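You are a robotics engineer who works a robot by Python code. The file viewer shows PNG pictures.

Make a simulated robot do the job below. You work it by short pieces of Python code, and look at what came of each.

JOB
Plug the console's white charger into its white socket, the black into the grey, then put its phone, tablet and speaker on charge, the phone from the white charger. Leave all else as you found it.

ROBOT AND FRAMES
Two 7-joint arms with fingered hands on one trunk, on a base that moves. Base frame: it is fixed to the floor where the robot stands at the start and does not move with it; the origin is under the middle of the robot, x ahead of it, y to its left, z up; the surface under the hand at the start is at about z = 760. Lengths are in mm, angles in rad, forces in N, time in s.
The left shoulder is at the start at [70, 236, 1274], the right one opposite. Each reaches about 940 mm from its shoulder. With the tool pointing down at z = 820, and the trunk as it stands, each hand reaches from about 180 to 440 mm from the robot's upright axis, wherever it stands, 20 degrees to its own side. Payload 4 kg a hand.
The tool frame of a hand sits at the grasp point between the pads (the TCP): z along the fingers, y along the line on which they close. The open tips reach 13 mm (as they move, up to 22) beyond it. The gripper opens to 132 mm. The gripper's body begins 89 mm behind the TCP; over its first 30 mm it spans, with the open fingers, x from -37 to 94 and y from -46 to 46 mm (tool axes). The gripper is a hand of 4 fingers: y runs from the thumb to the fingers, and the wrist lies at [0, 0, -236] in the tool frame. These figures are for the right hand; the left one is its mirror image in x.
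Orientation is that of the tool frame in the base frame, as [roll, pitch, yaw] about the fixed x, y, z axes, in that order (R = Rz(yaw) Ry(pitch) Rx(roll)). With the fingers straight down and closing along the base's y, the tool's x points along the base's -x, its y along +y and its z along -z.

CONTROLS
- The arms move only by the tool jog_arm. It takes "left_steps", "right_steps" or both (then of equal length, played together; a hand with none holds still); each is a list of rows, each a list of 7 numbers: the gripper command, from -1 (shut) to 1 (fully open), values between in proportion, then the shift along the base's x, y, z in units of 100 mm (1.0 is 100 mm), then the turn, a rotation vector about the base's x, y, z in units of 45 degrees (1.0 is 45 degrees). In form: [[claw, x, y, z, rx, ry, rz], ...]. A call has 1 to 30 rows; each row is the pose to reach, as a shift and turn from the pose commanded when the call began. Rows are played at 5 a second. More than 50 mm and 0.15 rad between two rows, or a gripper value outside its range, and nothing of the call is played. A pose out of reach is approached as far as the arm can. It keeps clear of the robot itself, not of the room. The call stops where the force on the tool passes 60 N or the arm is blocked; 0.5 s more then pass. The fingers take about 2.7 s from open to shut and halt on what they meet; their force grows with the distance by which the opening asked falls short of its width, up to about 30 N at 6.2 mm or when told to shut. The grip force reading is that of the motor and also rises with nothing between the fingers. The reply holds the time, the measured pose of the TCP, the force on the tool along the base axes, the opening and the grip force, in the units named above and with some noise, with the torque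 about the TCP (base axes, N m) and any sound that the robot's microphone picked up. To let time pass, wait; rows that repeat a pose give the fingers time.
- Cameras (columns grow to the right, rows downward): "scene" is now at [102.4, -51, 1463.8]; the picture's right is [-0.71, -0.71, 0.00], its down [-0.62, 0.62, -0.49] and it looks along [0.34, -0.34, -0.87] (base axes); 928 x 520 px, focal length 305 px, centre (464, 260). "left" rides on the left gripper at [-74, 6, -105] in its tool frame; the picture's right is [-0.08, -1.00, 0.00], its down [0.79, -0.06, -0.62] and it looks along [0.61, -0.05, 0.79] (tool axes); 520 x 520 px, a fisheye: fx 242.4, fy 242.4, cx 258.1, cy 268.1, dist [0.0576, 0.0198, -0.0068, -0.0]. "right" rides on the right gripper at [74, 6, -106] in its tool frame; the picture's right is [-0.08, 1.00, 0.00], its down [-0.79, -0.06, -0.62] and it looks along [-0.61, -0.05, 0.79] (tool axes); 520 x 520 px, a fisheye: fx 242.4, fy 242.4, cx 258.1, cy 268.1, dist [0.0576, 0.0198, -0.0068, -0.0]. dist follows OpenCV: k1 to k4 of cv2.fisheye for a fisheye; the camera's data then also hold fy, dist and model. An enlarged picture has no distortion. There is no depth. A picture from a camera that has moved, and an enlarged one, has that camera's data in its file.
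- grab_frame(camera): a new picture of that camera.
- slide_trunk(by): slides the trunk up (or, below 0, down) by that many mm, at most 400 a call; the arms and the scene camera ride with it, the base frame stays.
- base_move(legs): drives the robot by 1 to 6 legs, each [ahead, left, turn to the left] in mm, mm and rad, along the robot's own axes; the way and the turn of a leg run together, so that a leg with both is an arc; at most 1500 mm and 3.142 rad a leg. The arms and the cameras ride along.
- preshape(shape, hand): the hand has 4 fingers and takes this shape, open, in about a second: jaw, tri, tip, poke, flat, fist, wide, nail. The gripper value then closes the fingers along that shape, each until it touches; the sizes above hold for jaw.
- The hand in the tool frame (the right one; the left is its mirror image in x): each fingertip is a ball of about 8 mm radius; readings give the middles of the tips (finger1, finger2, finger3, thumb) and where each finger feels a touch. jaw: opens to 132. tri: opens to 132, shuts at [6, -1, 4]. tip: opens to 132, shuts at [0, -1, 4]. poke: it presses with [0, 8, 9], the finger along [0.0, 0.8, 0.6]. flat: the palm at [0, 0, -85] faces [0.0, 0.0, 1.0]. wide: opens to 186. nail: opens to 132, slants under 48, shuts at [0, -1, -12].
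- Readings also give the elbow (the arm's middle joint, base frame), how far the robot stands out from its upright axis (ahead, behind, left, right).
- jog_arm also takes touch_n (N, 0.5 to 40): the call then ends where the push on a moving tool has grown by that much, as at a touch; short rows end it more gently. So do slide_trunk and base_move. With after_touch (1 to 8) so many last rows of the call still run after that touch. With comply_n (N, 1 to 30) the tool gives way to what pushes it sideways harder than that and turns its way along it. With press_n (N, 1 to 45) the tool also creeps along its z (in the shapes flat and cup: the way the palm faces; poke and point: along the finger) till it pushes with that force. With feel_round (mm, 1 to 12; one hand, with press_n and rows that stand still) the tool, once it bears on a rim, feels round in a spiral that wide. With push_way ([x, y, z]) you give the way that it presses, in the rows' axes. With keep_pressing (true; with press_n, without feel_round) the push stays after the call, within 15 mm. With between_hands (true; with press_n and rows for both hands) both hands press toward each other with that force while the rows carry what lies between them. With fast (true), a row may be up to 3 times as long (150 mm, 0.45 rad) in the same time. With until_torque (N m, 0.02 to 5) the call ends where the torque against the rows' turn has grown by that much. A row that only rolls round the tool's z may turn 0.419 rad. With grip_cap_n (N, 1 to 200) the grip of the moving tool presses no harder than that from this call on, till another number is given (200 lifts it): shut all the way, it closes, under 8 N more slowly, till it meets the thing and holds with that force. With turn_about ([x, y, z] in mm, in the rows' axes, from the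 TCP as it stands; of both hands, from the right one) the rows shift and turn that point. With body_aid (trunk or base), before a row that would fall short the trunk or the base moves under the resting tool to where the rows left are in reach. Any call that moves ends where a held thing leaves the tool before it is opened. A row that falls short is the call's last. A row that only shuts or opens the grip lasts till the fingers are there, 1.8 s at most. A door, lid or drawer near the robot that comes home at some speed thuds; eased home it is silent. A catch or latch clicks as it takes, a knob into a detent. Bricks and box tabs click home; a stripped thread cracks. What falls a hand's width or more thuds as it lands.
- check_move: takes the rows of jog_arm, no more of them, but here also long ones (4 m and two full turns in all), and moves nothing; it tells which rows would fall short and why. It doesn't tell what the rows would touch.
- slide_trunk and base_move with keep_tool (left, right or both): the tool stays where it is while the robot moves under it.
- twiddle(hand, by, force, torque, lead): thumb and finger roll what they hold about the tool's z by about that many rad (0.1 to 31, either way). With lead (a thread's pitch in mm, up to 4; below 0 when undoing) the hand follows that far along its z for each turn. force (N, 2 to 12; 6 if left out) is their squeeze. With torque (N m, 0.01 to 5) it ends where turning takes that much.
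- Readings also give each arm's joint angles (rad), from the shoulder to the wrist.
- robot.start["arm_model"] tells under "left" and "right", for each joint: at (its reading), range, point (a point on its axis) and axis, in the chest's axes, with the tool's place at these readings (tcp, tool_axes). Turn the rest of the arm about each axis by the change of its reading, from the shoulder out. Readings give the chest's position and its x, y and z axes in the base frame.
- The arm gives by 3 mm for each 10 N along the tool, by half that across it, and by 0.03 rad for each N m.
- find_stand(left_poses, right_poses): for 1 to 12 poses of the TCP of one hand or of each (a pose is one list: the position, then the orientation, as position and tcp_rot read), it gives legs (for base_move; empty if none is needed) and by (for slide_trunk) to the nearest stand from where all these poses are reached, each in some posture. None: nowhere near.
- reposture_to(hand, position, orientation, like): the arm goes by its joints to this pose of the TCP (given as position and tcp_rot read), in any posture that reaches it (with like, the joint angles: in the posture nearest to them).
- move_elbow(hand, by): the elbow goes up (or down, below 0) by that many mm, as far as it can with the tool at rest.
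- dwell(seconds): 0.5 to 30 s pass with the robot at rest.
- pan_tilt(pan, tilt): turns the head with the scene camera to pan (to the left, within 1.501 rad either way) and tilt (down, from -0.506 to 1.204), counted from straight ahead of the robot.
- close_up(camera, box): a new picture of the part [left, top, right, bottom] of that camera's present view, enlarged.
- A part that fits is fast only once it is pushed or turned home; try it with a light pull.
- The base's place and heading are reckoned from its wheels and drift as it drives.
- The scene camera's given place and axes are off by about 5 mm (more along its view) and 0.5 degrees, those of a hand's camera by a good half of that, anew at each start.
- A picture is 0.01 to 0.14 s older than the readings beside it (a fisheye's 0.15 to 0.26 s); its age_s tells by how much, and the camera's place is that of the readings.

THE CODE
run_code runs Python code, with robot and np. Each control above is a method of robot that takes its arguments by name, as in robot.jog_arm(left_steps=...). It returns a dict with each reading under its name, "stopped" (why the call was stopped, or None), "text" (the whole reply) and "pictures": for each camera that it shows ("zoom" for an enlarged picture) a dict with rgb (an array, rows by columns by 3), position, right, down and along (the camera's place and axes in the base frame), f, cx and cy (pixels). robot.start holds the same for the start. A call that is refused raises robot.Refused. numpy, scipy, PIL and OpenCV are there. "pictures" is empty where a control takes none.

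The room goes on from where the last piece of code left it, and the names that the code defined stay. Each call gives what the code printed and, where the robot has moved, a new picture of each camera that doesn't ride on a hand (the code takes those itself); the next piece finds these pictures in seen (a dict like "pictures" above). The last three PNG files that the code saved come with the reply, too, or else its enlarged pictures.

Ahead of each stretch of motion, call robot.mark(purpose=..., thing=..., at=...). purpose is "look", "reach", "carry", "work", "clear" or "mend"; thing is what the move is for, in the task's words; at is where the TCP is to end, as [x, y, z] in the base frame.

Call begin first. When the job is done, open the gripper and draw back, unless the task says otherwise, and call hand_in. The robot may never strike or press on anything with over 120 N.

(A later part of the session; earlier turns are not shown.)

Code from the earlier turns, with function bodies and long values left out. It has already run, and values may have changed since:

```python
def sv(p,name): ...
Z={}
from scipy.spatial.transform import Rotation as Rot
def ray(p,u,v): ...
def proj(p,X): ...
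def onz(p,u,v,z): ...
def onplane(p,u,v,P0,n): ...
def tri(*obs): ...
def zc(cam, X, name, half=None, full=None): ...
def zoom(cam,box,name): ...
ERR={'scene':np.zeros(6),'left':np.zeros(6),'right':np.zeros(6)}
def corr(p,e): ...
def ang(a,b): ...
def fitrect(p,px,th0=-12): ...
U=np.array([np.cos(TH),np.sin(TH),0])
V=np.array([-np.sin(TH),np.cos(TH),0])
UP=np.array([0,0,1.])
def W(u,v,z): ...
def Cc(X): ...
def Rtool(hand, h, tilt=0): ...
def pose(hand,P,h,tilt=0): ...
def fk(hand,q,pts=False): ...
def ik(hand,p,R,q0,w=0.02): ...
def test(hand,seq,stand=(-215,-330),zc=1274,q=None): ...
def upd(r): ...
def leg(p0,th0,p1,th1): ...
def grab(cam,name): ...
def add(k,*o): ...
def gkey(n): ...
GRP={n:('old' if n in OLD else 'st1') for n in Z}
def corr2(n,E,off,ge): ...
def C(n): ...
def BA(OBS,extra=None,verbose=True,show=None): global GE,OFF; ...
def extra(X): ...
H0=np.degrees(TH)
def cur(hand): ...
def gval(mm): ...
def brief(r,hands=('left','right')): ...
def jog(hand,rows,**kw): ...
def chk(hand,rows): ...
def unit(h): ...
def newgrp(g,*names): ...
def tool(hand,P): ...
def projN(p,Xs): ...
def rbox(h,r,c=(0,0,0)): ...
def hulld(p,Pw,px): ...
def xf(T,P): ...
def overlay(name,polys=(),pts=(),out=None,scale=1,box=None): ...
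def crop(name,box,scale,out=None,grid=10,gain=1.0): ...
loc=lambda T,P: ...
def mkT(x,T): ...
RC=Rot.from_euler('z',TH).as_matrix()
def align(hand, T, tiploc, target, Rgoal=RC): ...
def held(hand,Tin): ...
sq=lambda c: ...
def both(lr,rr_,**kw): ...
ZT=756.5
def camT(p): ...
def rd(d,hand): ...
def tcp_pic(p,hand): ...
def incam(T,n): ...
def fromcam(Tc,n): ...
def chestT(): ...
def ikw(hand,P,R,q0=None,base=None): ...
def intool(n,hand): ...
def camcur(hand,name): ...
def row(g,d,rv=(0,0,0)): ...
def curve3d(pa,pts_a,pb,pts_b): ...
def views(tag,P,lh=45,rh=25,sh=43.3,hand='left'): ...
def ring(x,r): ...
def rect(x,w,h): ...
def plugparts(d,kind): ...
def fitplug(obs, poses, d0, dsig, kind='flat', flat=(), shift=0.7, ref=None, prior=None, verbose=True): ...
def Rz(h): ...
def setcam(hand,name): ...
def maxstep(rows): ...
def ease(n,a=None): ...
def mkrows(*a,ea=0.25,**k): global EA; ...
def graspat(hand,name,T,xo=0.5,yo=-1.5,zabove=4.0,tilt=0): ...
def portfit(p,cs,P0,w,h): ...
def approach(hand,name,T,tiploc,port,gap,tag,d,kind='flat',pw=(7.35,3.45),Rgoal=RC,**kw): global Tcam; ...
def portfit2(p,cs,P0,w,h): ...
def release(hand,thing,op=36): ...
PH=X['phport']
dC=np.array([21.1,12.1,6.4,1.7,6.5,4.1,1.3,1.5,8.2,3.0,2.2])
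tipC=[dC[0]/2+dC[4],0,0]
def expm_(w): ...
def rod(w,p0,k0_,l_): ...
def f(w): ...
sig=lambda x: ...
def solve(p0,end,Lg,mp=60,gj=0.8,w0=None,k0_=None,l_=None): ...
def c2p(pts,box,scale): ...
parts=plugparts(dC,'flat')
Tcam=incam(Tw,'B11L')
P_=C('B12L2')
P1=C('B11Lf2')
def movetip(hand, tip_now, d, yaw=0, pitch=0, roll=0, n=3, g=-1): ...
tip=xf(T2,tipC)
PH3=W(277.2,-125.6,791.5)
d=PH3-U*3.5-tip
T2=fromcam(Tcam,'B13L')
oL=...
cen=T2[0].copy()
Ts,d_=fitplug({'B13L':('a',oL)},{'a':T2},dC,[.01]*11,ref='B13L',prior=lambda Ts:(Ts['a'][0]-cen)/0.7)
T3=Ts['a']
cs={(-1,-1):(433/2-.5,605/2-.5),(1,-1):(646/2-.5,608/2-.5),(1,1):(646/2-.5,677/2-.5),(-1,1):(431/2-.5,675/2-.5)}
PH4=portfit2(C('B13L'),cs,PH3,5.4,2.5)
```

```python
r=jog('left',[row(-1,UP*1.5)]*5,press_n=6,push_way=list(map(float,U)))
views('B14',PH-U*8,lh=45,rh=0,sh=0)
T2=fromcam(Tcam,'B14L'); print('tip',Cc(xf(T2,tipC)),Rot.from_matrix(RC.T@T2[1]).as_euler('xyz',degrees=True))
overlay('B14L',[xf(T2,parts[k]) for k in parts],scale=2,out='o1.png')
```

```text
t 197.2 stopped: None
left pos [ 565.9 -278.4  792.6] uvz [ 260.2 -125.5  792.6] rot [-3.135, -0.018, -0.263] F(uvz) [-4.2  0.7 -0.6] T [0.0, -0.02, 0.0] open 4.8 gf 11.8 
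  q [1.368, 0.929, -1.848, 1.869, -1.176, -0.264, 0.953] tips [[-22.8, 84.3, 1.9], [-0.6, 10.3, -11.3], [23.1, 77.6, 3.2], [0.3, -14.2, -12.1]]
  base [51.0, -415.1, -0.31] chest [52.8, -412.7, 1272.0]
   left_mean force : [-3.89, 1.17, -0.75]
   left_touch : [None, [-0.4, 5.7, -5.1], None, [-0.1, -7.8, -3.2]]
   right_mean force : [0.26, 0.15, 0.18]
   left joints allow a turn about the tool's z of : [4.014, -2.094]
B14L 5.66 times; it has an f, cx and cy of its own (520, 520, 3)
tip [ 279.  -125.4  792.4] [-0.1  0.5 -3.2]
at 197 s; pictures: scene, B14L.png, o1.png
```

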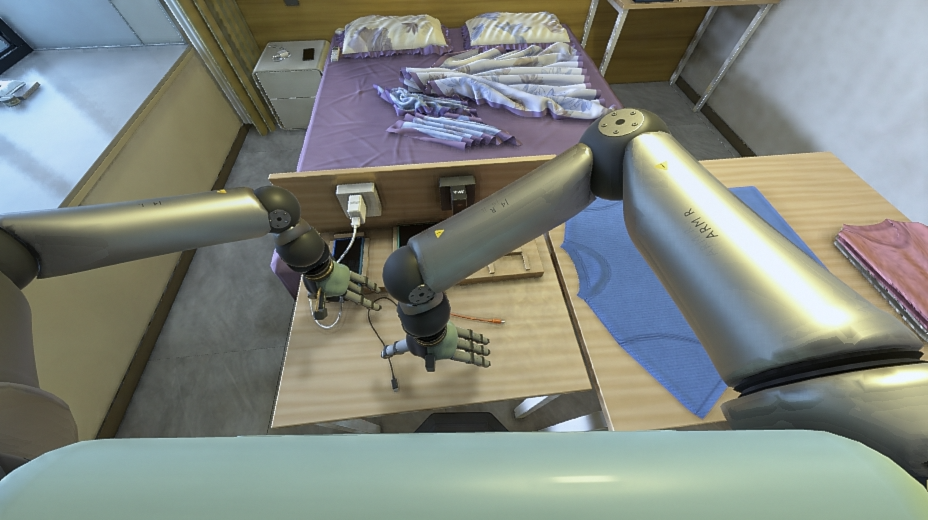

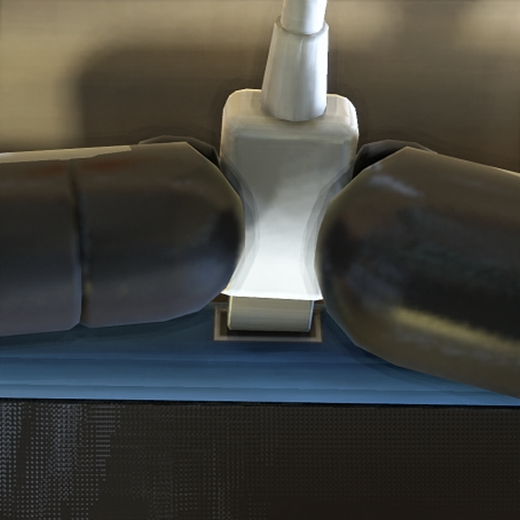

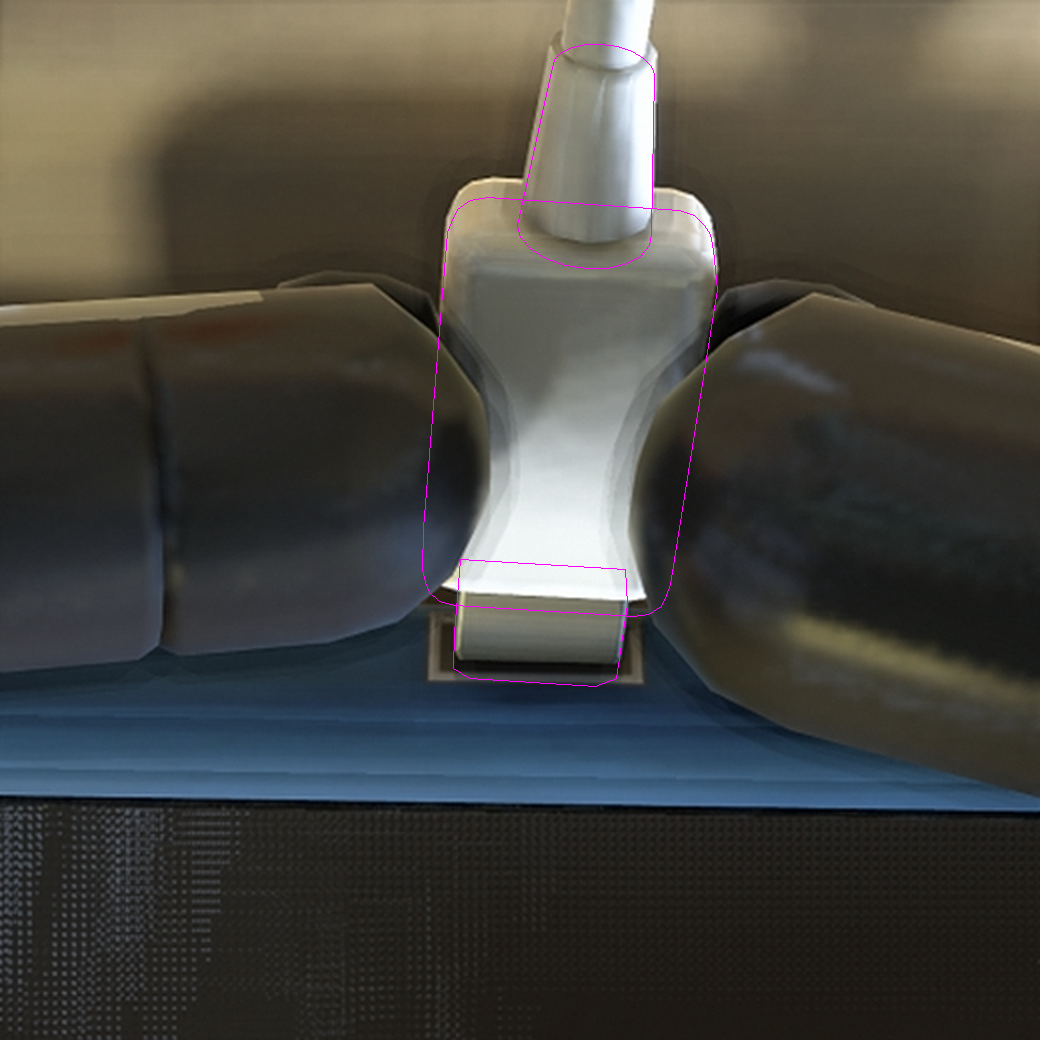

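```python
r=jog('left',[row(-1,[0,0,0])]*2,grip_cap_n=24)
r=jog('left',[row(-1,[0,0,0])]*7,press_n=14,push_way=list(map(float,U)))
views('B15',PH-U*8,lh=45,rh=0,sh=0)
T2=fromcam(Tcam,'B15L'); print('tip',Cc(xf(T2,tipC)),Rot.from_matrix(RC.T@T2[1]).as_euler('xyz',degrees=True))
overlay('B15L',[xf(T2,parts[k]) for k in parts],scale=2,out='o1.png')
```

```text
t 197.9 stopped: None
left pos [ 565.9 -278.5  792.8] uvz [ 260.2 -125.6  792.8] rot [-3.135, -0.019, -0.265] F(uvz) [-3.8  0.2  1.1] T [0.0, -0.02, -0.01] open 3.5 gf 23.6 
  q [1.368, 0.929, -1.847, 1.871, -1.176, -0.265, 0.953] tips [[-22.7, 87.6, -1.6], [-0.6, 10.3, -11.3], [23.1, 77.6, 3.2], [0.3, -14.2, -12.1]]
  base [51.1, -415.1, -0.31] chest [52.8, -412.7, 1272.0]
   left_mean force : [-3.61, 1.36, -0.04]
   left_touch : [None, [0.4, 3.8, -3.3], None, [0.1, -8.3, -3.7]]
   right_mean force : [0.27, 0.26, 0.11]
   left joints allow a turn about the tool's z of : [4.014, -2.094]
t 199.8 stopped: None
left pos [ 571.3 -278.8  793.5] uvz [ 265.5 -124.8  793.5] rot [-3.135, -0.021, -0.274] F(uvz) [-10.9   0.4   1.5] T [-0.02, -0.01, -0.18] open 3.0 gf 24.2 
  q [1.368, 0.922, -1.845, 1.85, -1.175, -0.258, 0.93] tips [[-23.1, 89.0, -0.4], [-0.3, 10.4, -10.7], [23.1, 77.6, 3.2], [-0.1, -12.8, -12.1]]
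  base [51.0, -415.1, -0.31] chest [51.8, -413.8, 1272.1]
   left_mean force : [-10.92, 1.61, 2.26]
   left_touch : [None, [1.0, 5.3, -2.9], [28.8, 76.7, 4.9], [-0.1, -6.8, -2.8]]
   right_mean force : [0.04, 0.07, -0.19]
   left joints allow a turn about the tool's z of : [4.014, -2.094]
   heard : snap
B15L 5.66 times; it has an f, cx and cy of its own (520, 520, 3)
tip [ 283.7 -126.1  793.3] [-0.1  0.3 -3.7]
at 200 s; pictures: scene, B15L.png, o1.png
```

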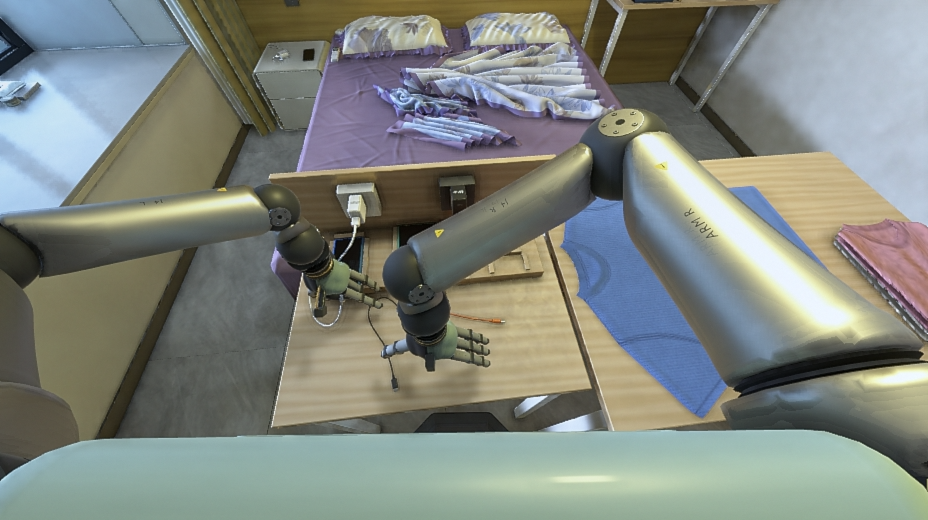

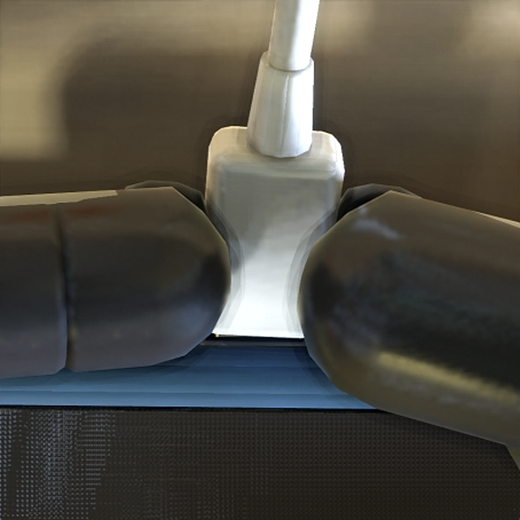

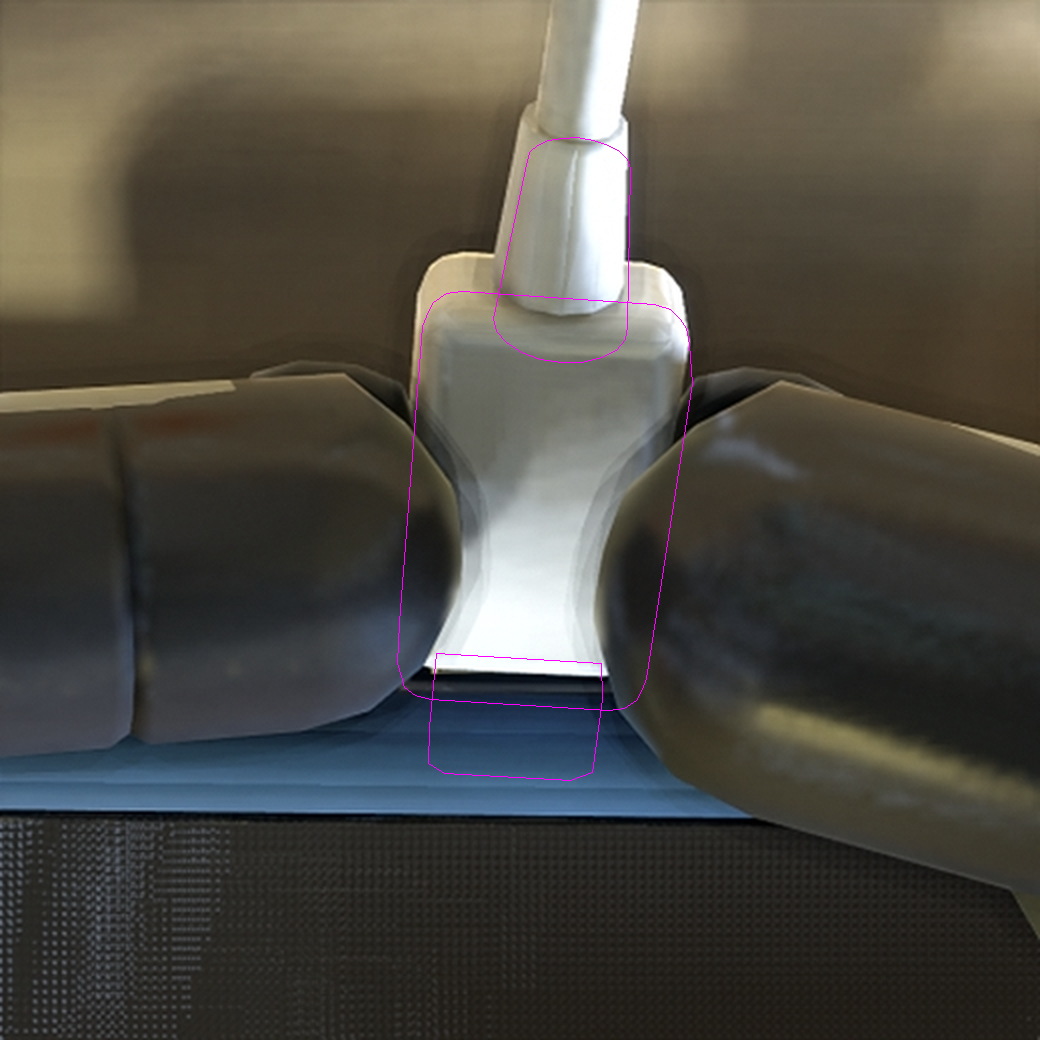

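```python
r=jog('left',[row(-1,[0,0,0])]*5,press_n=19,push_way=list(map(float,U)))
views('B16',PH-U*8,lh=45,rh=0,sh=0)
crop('B15L',(180,310,340,420),6,out='c1.png',gain=1.6); crop('B16L',(180,310,340,420),6,out='c2.png',gain=1.6)
```

```text
t 201.0 stopped: None
left pos [ 573.2 -280.2  792.3] uvz [ 267.7 -125.8  792.3] rot [-3.136, -0.015, -0.281] F(uvz) [-17.3  -0.6   3.3] T [-0.09, -0.03, -0.37] open 3.0 gf 23.6 
  q [1.368, 0.918, -1.843, 1.838, -1.175, -0.246, 0.915] tips [[-23.1, 89.0, -0.4], [-0.3, 10.4, -10.7], [23.1, 77.6, 3.2], [-0.1, -12.8, -12.1]]
  base [50.9, -415.1, -0.31] chest [51.3, -414.3, 1272.5]
   left_mean force : [-15.56, 2.41, 3.4]
   left_touch : [None, [0.9, 4.5, -3.4], [29.6, 76.5, 5.6], [2.4, -6.9, -2.9]]
   right_mean force : [0.12, 0.1, 0.46]
   left joints allow a turn about the tool's z of : [4.014, -2.094]
B16L 5.66 times; it has an f, cx and cy of its own (520, 520, 3)
at 201 s; pictures: scene, B16L.png, c1.png, c2.png
```

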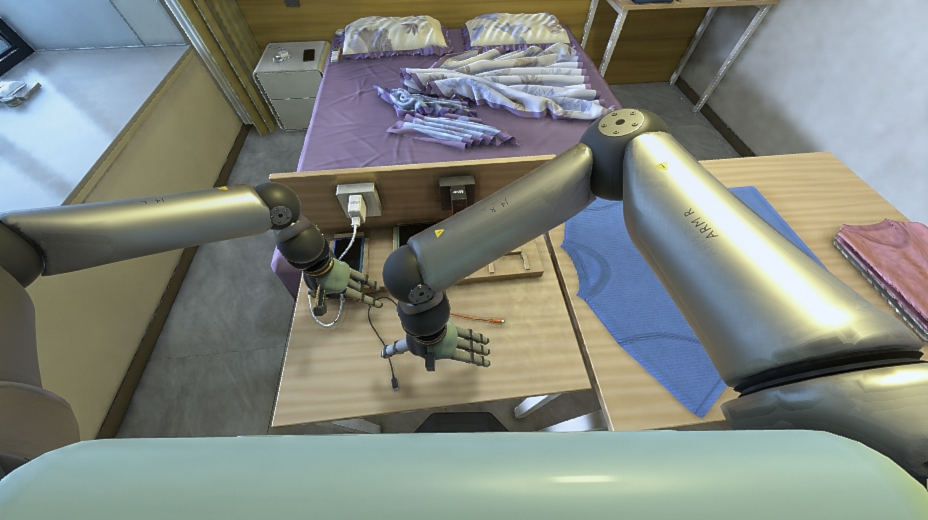

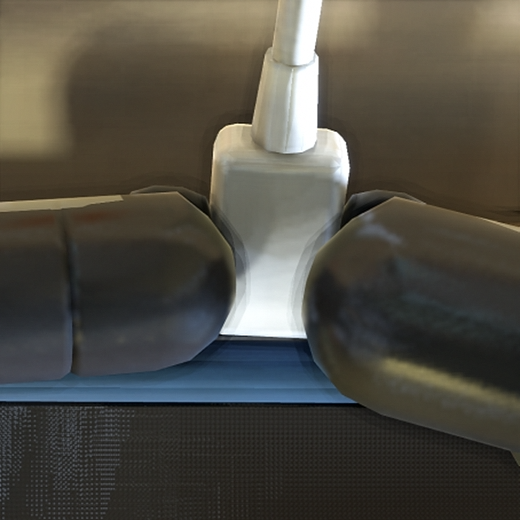

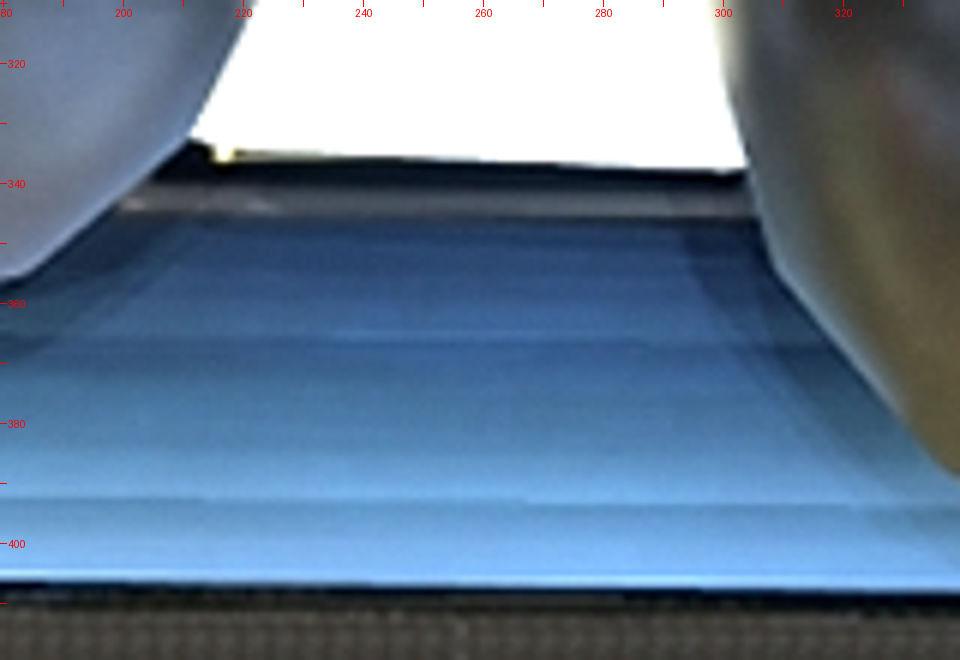

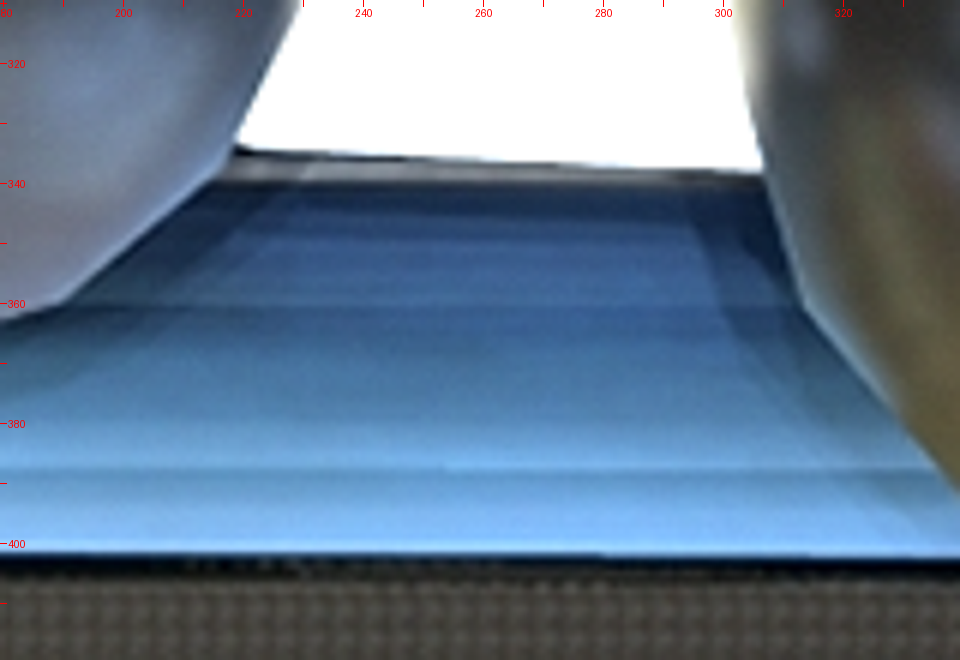

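```python
p,R=cur('left'); Pend=W(205,-75,860)
robot.mark(purpose='clear',thing="white cable's USB-C plug",at=list(map(float,Pend)))
D=Pend-p
rows=[row(-1,-U*2.5),row(gval(20),-U*3.5),row(gval(30),-U*3.5),row(gval(30),-U*4+UP*1),row(gval(30),-U*8+UP*14),row(gval(30),-U*22+UP*36+V*6),row(gval(30),D*[1,1,0]*0.7+UP*56),row(gval(30),D)]
r=jog('left',rows,grip_cap_n=200)
views('B17',PH,lh=50,rh=0,sh=43.3)
grab('left','B17Lf2')
```

```text
t 204.8 stopped: None
left pos [ 528.5 -217.6  860.4] uvz [211.  -73.8 860.4] rot [-3.137, -0.025, -0.263] F(uvz) [-1.  -0.3  0.2] T [-0.03, 0.01, -0.01] open 31.2 gf 0.0 
  q [1.463, 1.187, -1.787, 2.143, -1.314, -0.232, 0.974] tips [[-23.0, 100.7, -10.8], [0.2, 22.5, -11.4], [23.6, 101.7, -12.2], [0.2, -24.9, -11.6]]
  base [51.1, -415.1, -0.31] chest [54.4, -412.8, 1272.8]
   left joints allow a turn about the tool's z of : [4.014, -1.92]
B17L 4.83 times; it has an f, cx and cy of its own (520, 520, 3)
B17S 5.98 times; it has an f, cx and cy of its own (520, 928, 3)
at 205 s; pictures: scene, B17L.png, B17S.png, B17Lf2.png
```

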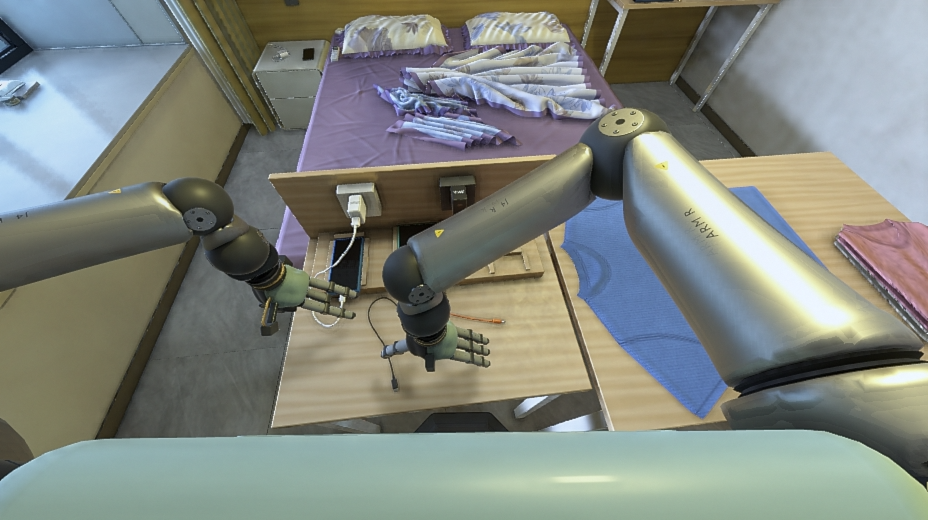

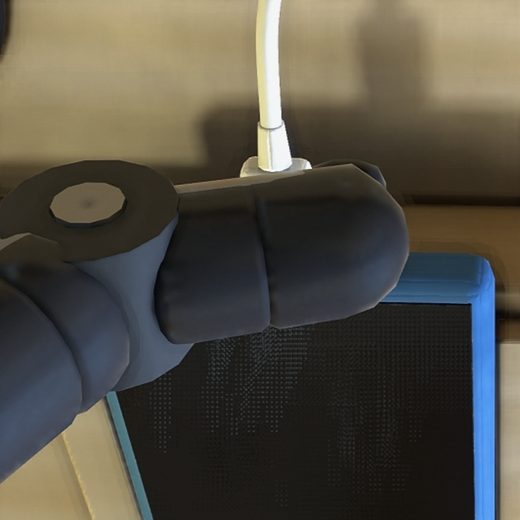

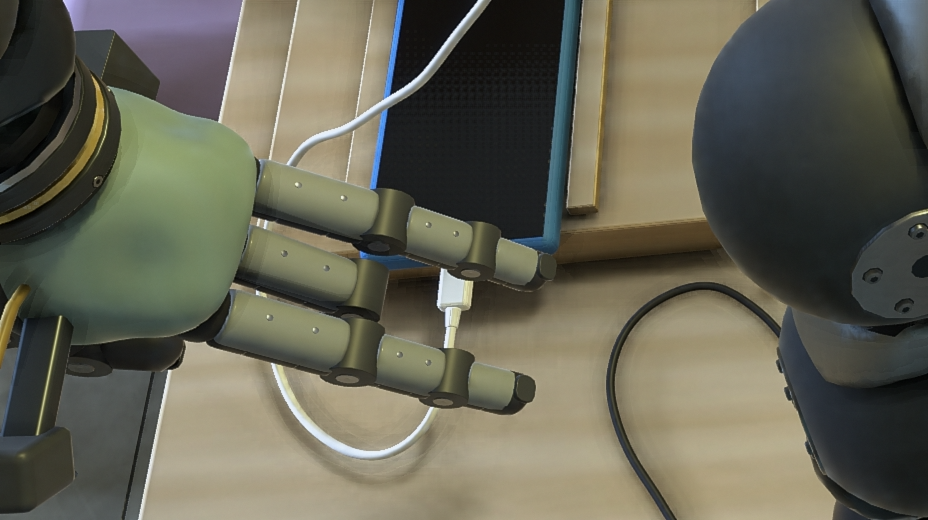

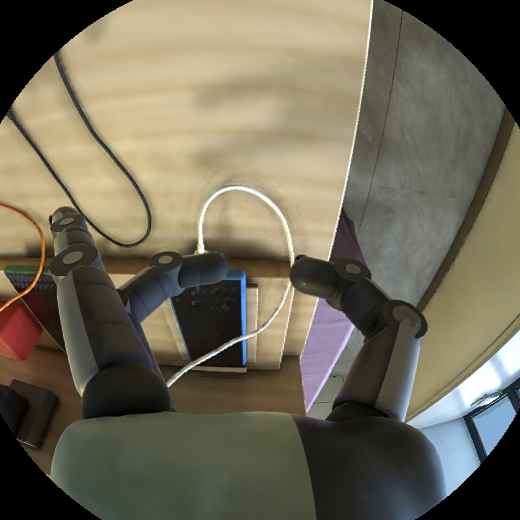

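```python
g='gK0'
grab('right','K0Rf'); GRP['K0Rf']=g
zoom('scene',[355,345,435,400],'K0S'); GRP['K0S']=g
zc('right',W(59,-247,760),'K0R',half=25,full=corr(Z['K0Rf'],ERR['right'])); GRP['K0R']=g
```

```text
K0S 9.45 times; it has an f, cx and cy of its own (520, 928, 3)
K0R 8.00 times; it has an f, cx and cy of its own (520, 520, 3)
at 205 s; pictures: K0Rf.png, K0S.png, K0R.png
```

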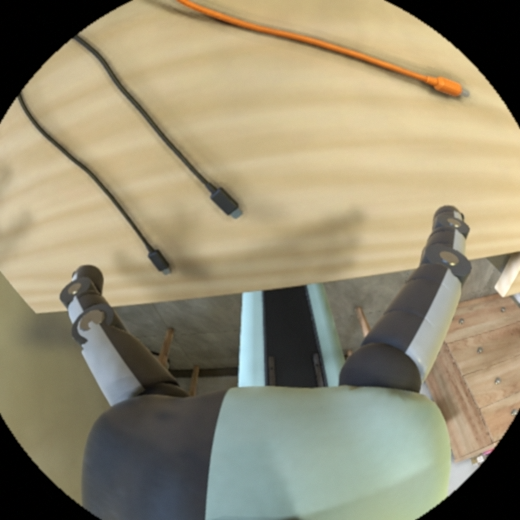

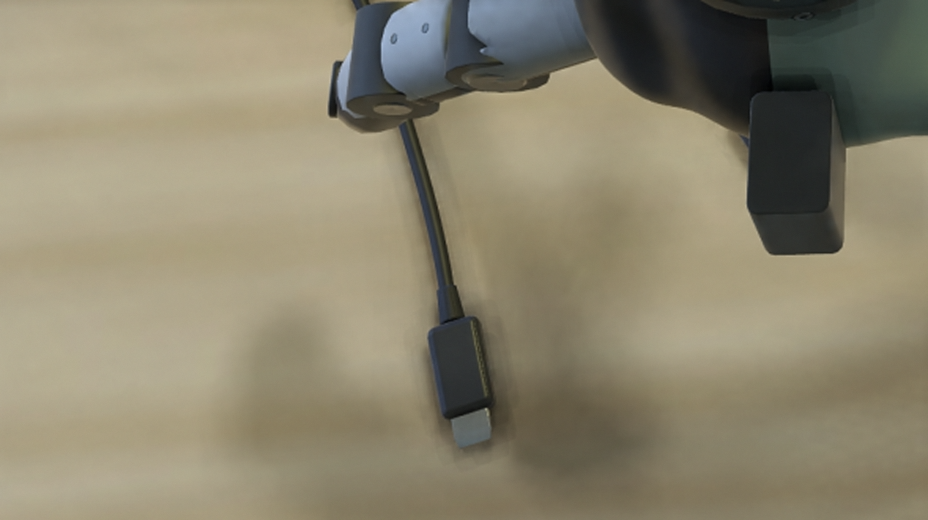

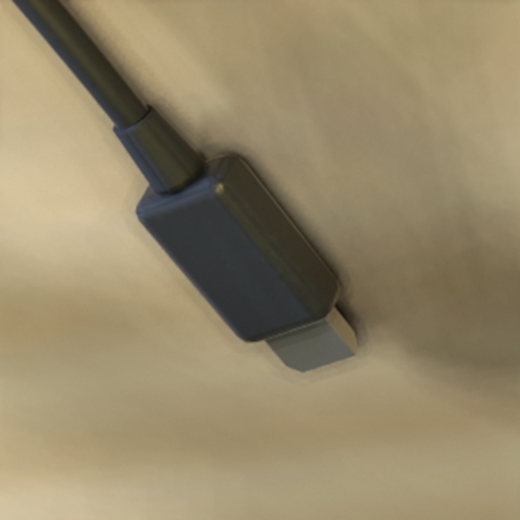

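```python
zc('right',W(102,-321,760),'K0R2',half=25,full=corr(Z['K0Rf'],ERR['right'])); GRP['K0R2']=g
crop('K0R',(90,80,390,400),3,out='c1.png',grid=20,gain=1.3)
crop('K0R2',(90,80,430,420),3,out='c2.png',grid=20,gain=1.3)
crop('K0S',(400,270,530,460),5,out='c3.png',grid=10,gain=1.3)
```

```text
K0R2 8.00 times; it has an f, cx and cy of its own (520, 520, 3)
at 205 s; pictures: c1.png, c2.png, c3.png
```

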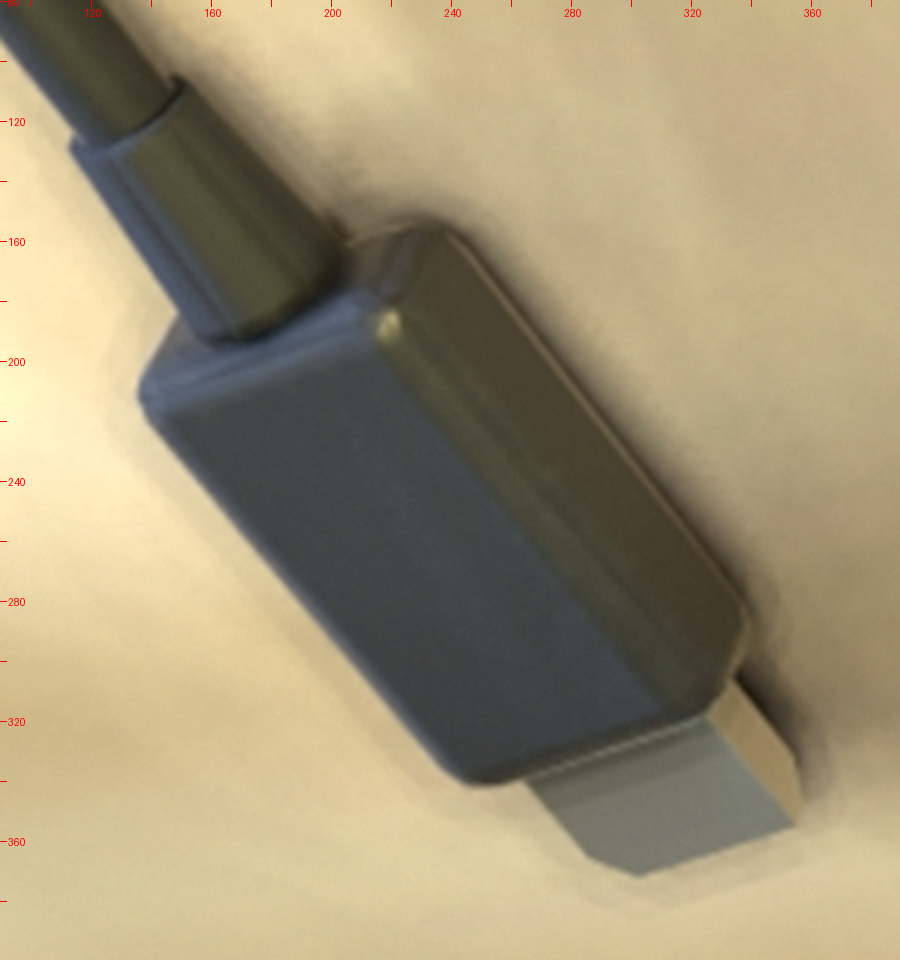

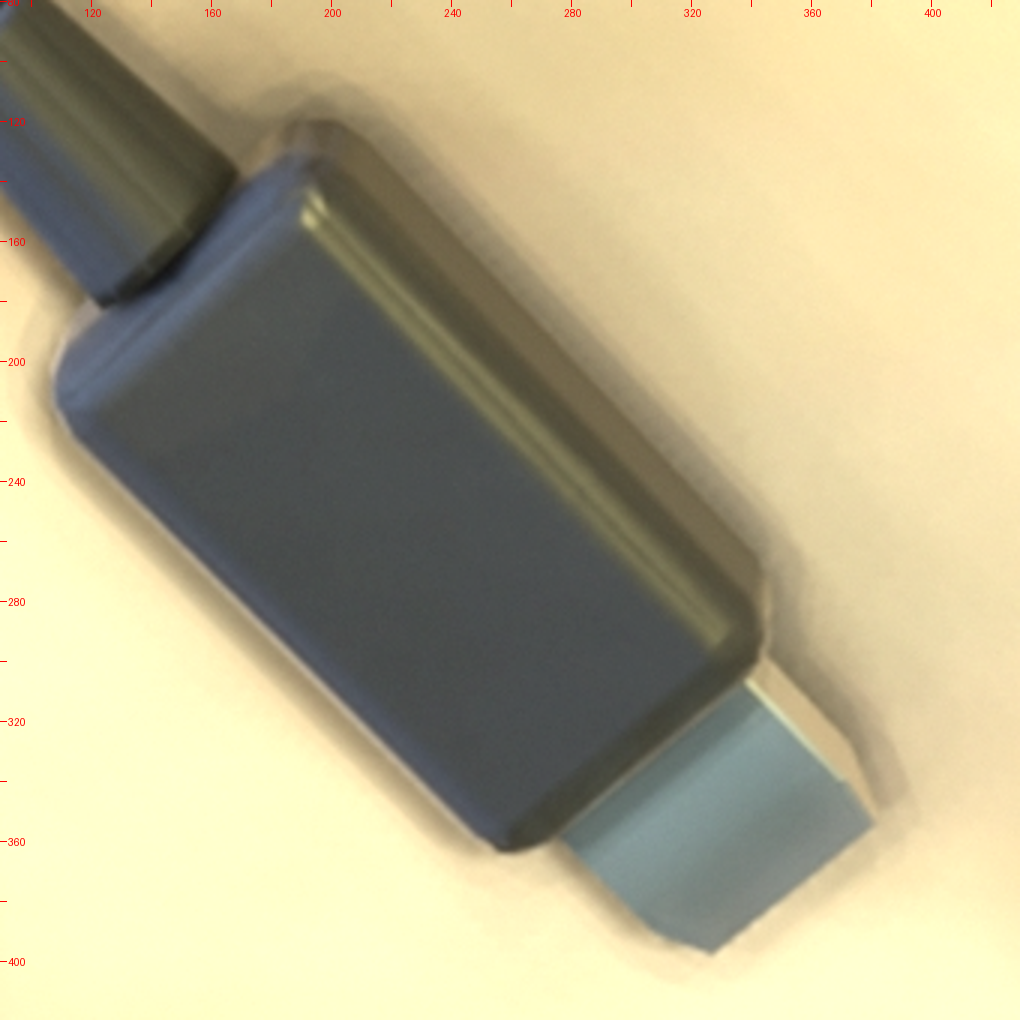

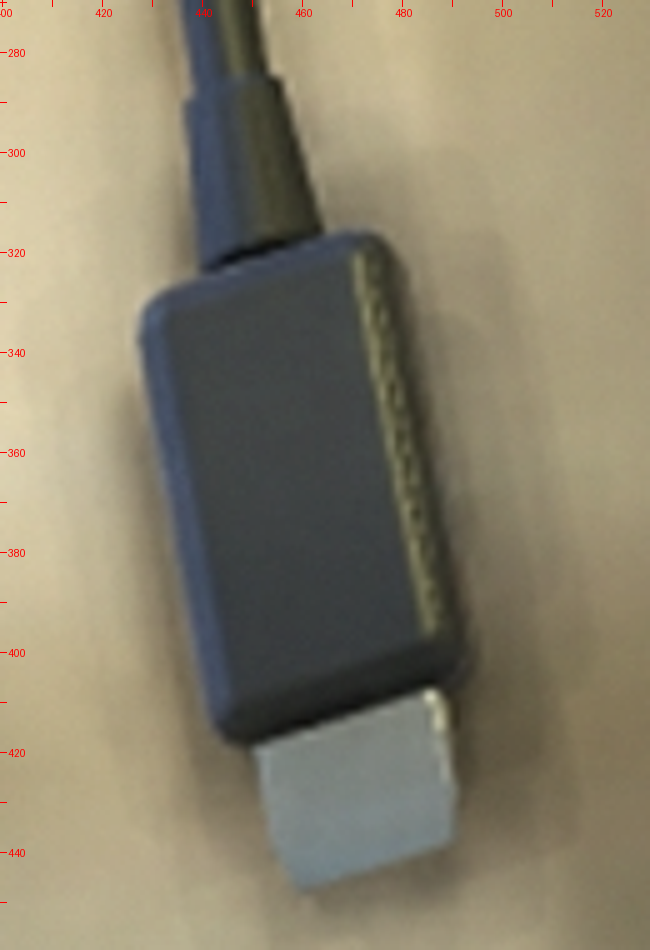

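```python
o1={'B':c2p([(175,318),(138,385),(148,425),(290,592),(445,770),(480,787),(705,712),(750,635),(740,595),(600,415),(460,236),(420,218),(360,238)],(90,80),3),
    'M':c2p([(530,785),(587,857),(640,877),(720,850),(797,823),(803,795),(792,748),(745,690)],(90,80),3),
    'S':c2p([(70,150),(120,228),(170,305),(182,78),(260,152),(335,228)],(90,80),3)}
o1s={'B':c2p([(140,325),(160,288),(250,255),(360,231),(395,250),(435,440),(468,650),(450,682),(235,745),(212,715),(175,530)],(400,270),5),
    'M':c2p([(255,760),(272,850),(298,892),(380,866),(455,838),(458,795),(445,710)],(400,270),5)}
o2={'B':c2p([(90,300),(53,365),(62,420),(250,615),(480,840),(512,854),(548,842),(768,630),(762,570),(560,345),(365,138),(320,119),(285,125)],(90,80),3),
    'M':c2p([(570,850),(652,930),(712,957),(795,890),(878,822),(858,750),(790,678)],(90,80),3)}
Ta=(W(59,-247,760),Rot.from_euler('z',H0+188,degrees=True).as_matrix()); Tb=(W(102,-321,760),Rot.from_euler('z',H0+208,degrees=True).as_matrix())
Ts,d_=fitplug({'K0R':('a',o1),'K0S':('a',o1s),'K0R2':('b',o2)},{'a':Ta,'b':Tb},dC,[.5,.4,.4,.2,.3,.2,.2,.2,.3,.2,.2],flat=('a','b'),ref='K0R')
Tb1,Tb2=Ts['a'],Ts['b']
# trace the black cord
PR=C('K0Rf'); PL=C('B17Lf')
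print('b1 side',[Cc(onz(PR,*q,758.3))[:2].round(0).tolist() for q in[(150,246),(120,210),(100,183),(75,158),(45,131),(22,100)]])
print('b2 side',[Cc(onz(PR,*q,758.3))[:2].round(0).tolist() for q in[(210,186),(180,157),(150,122),(120,87),(100,58),(80,38)]])
print('left cam',[Cc(onz(PL,*q,758.3))[:2].round(0).tolist() for q in[(57,57),(75,100),(95,136),(120,167),(142,197),(149,222),(141,241),(125,245),(105,235),(85,216),(60,180),(35,148),(10,112)]])
print('front edge',[Cc(onz(PR,*q,757)).round(0).tolist() for q in[(36,313),(200,296),(350,279),(510,251)]])
print('orange',[Cc(onz(PR,*q,759)).round(0).tolist() for q in[(468,94),(447,87),(425,79),(350,53),(280,33),(230,20),(185,2)]])
```

```text
dims [20.7 11.9  6.7  1.8  6.7  4.2  1.2  1.2  8.2  3.1  2.2]
shifts {('right', 'gK0'): [0.0, 0.0, 0.0], ('scene', 'gK0'): [-3.1, -1.3, -0.4]}
{'K0RB': [-1.0, 0.2, 0.5, 0.4, -0.2, -0.1, -0.2, 1.1, -0.0, 0.4, 1.2, 1.0, -0.3], 'K0RM': [-0.5, 0.3, 0.2, -0.2, -0.3, -0.7, -0.0, -0.2], 'K0RS': [0.1, 0.2, 0.2, -0.4, 0.3, -0.2], 'K0SB': [-0.5, -0.1, 0.4, -1.0, 0.1, -0.1, -0.9, -0.8, -0.3, -1.0, -0.6], 'K0SM': [0.1, -0.1, 0.8, 0.4, 0.6, -0.5, 0.1], 'K0R2B': [0.1, 0.5, -0.3, 0.0, -0.6, 0.1, -0.2, 0.4, -0.3, 0.2, 0.1, -1.2, 0.3], 'K0R2M': [0.3, -0.3, 0.8, -0.7, 0.5, -0.1, -0.0]}
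a [  61.3 -244.4  759.7] rpy [  -0.8    0.4 -168.7] tip [  44.6 -247.8  759.6] sd [0.3 0.4 0.6] [0.9 0.5 0.3]
b [ 105.  -318.3  759.8] rpy [  -0.    -0.1 -149.4] tip [  90.4 -326.9  759.9] sd [0.2 0.2 0.5] [0.8 0.7 0.3]
b1 side [[77.0, -242.0], [116.0, -230.0], [143.0, -223.0], [169.0, -209.0], [199.0, -191.0], [231.0, -180.0]]
b2 side [[119.0, -310.0], [145.0, -294.0], [174.0, -281.0], [204.0, -267.0], [228.0, -259.0], [248.0, -248.0]]
left cam [[80.0, -244.0], [121.0, -232.0], [155.0, -218.0], [186.0, -199.0], [216.0, -184.0], [243.0, -182.0], [265.0, -197.0], [270.0, -218.0], [257.0, -239.0], [233.0, -257.0], [191.0, -274.0], [154.0, -294.0], [113.0, -316.0]]
front edge [[8.0, 1.0, 757.0], [9.0, -268.0, 757.0], [5.0, -421.0, 757.0], [8.0, -642.0, 757.0]]
orange [[174.0, -514.0, 759.0], [177.0, -492.0, 759.0], [181.0, -472.0, 759.0], [196.0, -417.0, 759.0], [212.0, -375.0, 759.0], [225.0, -347.0, 759.0], [243.0, -323.0, 759.0]]
at 205 s; pictures: none, as the robot has not moved
```

```python
def poses_of(hand,rows):
    p,R=cur(hand); return [(p+np.array(r_[1:4])*100,Rot.from_rotvec(np.array(r_[4:])*np.pi/4).as_matrix()@R) for r_ in rows]
def handpts(hand,shape):
    s=1 if hand=='right' else -1
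    pts=[[0,0,-100,46],[0,0,-150,46],[0,0,-200,46],[0,0,-240,50],[74*s,6,-106,22],[-50*s,0,-140,18]]
    for t in np.linspace(0,1,5):
        for x in(-23,23): pts.append([x,38+t*65,-85+t*73,11])
        pts.append([0,-38-t*65,-85+t*68,12] if shape=='wide' else [0,np.interp(t,[0,.5,1],[-40,-60,-20]),-85+t*73,12])
    return np.array(pts,float)
def clearance(pl,pr,sl='nail',sr='wide'):
    A=handpts('left',sl); B=handpts('right',sr); out=[]
    for Tl,Tr in zip(pl,pr):
        a=xf(Tl,A[:,:3]); b=xf(Tr,B[:,:3]); out.append((np.linalg.norm(a[:,None]-b[None],axis=2)-A[:,3:]-B[:,3][None]).min())
    return np.round(out)
for h in('left','right'): p,R=cur(h); print(h,Cc(p),Rot.from_matrix(RC.T@R).as_euler('xyz',degrees=True))
hb=np.degrees(np.arctan2(Tb2[1][1,0],Tb2[1][0,0]))
PLh=Tb2[0]-unit(hb)*2.0; PLh[2]=ZT+35; RLh=Rtool('left',hb)
PRw=W(200,-640,900); RRw=Rtool('right',H0+0)
lr=mkrows('left',PLh,RLh,via=[W(160,-150,850),W(115,-280,815)],g=gval(24),n=27)
rr=mkrows('right',PRw,RRw,via=[W(100,-470,865)],g=1.0,n=27,dyaw=-175)
print(maxstep(lr),maxstep(rr)); print(clearance(poses_of('left',lr),poses_of('right',rr)))
print(robot.check_move(left_steps=lr,right_steps=rr)['text'])
```

```text
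left [211.  -73.8 860.4] [-179.7   -1.4   -3.2]
right [  95.3 -343.4  823.5] [179.5   0.3  -4.9]
(np.float64(14.092174953843115), 0.1260453743112086) (np.float64(17.016264626686215), 0.15088081543286747)
[ 82.  78.  72.  68.  71.  71.  80. 104. 135. 169. 195. 189. 183. 180. 181. 187. 182. 167. 158. 157. 159. 157. 161. 162. 163. 164. 164.]
every row is in reach
left fingertips at the last pose, as now bent (base frame): [[367.0, -333.0, 801.0], [370.0, -414.0, 803.0], [323.0, -346.0, 803.0], [385.0, -460.0, 804.0]]
right fingertips at the last pose, as now bent (base frame): [[400.0, -666.0, 914.0], [422.0, -670.0, 914.0], [445.0, -676.0, 913.0], [380.0, -871.0, 918.0]]
at 205 s; pictures: scene
```

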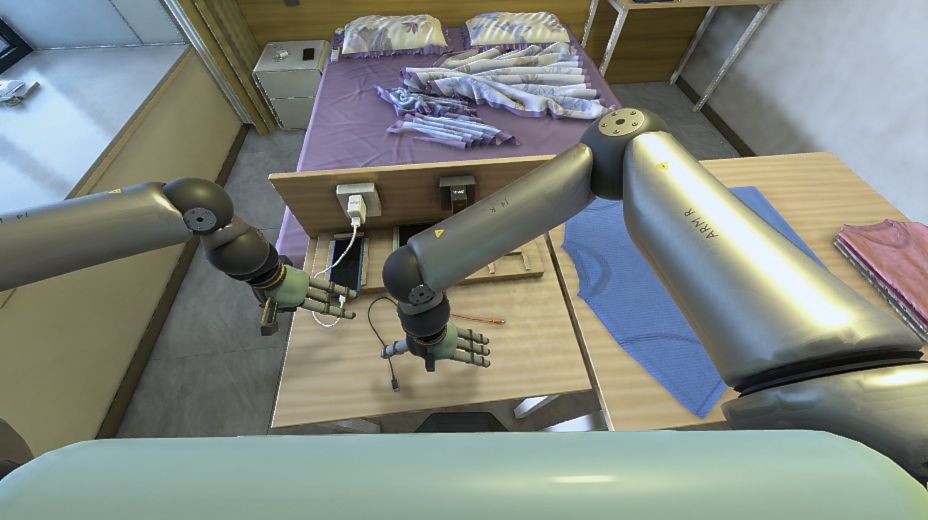

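```python
PRw=W(212,-392,838); RRw=Rtool('right',H0+0)
rr=mkrows('right',PRw,RRw,via=[W(125,-375,838)],g=1.0,n=28,dyaw=-175,ea=0.2)
print(maxstep(rr)); print(clearance([cur('left')]*28,poses_of('right',rr)))
t=robot.check_move(right_steps=rr)['text']; print(t)
if t.startswith('every') and maxstep(rr)[1]<0.15:
    robot.mark(purpose='reach',thing="orange cord in front of the tablet's port",at=list(map(float,PRw)))
    r=jog('right',rr)
    g='gK1'
    for cam,n in(('right','K1Rf'),('left','K1Lf')): grab(cam,n); GRP[n]=g
    zoom('scene',[370,170,560,340],'K1S'); GRP['K1S']=g
```

```text
(np.float64(6.628210304812879), 0.13639895177584865)
[ 83.  80.  77.  74.  73.  77.  86.  99. 113. 125. 140. 155. 164. 165. 166. 167. 158. 144. 129. 115. 103.  95.  93.  92.  90.  91.  91.  92.]
every row is in reach
right fingertips at the last pose, as now bent (base frame): [[463.0, -425.0, 852.0], [485.0, -430.0, 852.0], [508.0, -436.0, 851.0], [443.0, -631.0, 856.0]]
t 210.9 stopped: None
right pos [ 465.  -528.9  839.8] uvz [ 213.1 -391.5  839.8] rot [-3.14, -0.003, 2.935] F(uvz) [-0.4 -0.5 -0.8] T [0.02, 0.0, -0.02] open 185.8 gf 0.0 
  q [1.524, 0.133, -1.89, 1.731, -1.257, -0.099, 1.489] tips [[22.8, 103.1, -13.8], [0.3, 102.8, -12.9], [-23.3, 102.0, -12.0], [-0.3, -102.0, -17.3]]
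  base [51.1, -415.1, -0.31] chest [54.3, -414.4, 1271.0]
   right joints allow a turn about the tool's z of : [1.571, -4.887]
K1S 3.06 times; it has an f, cx and cy of its own (520, 928, 3)
at 211 s; pictures: scene, K1Rf.png, K1Lf.png, K1S.png
```

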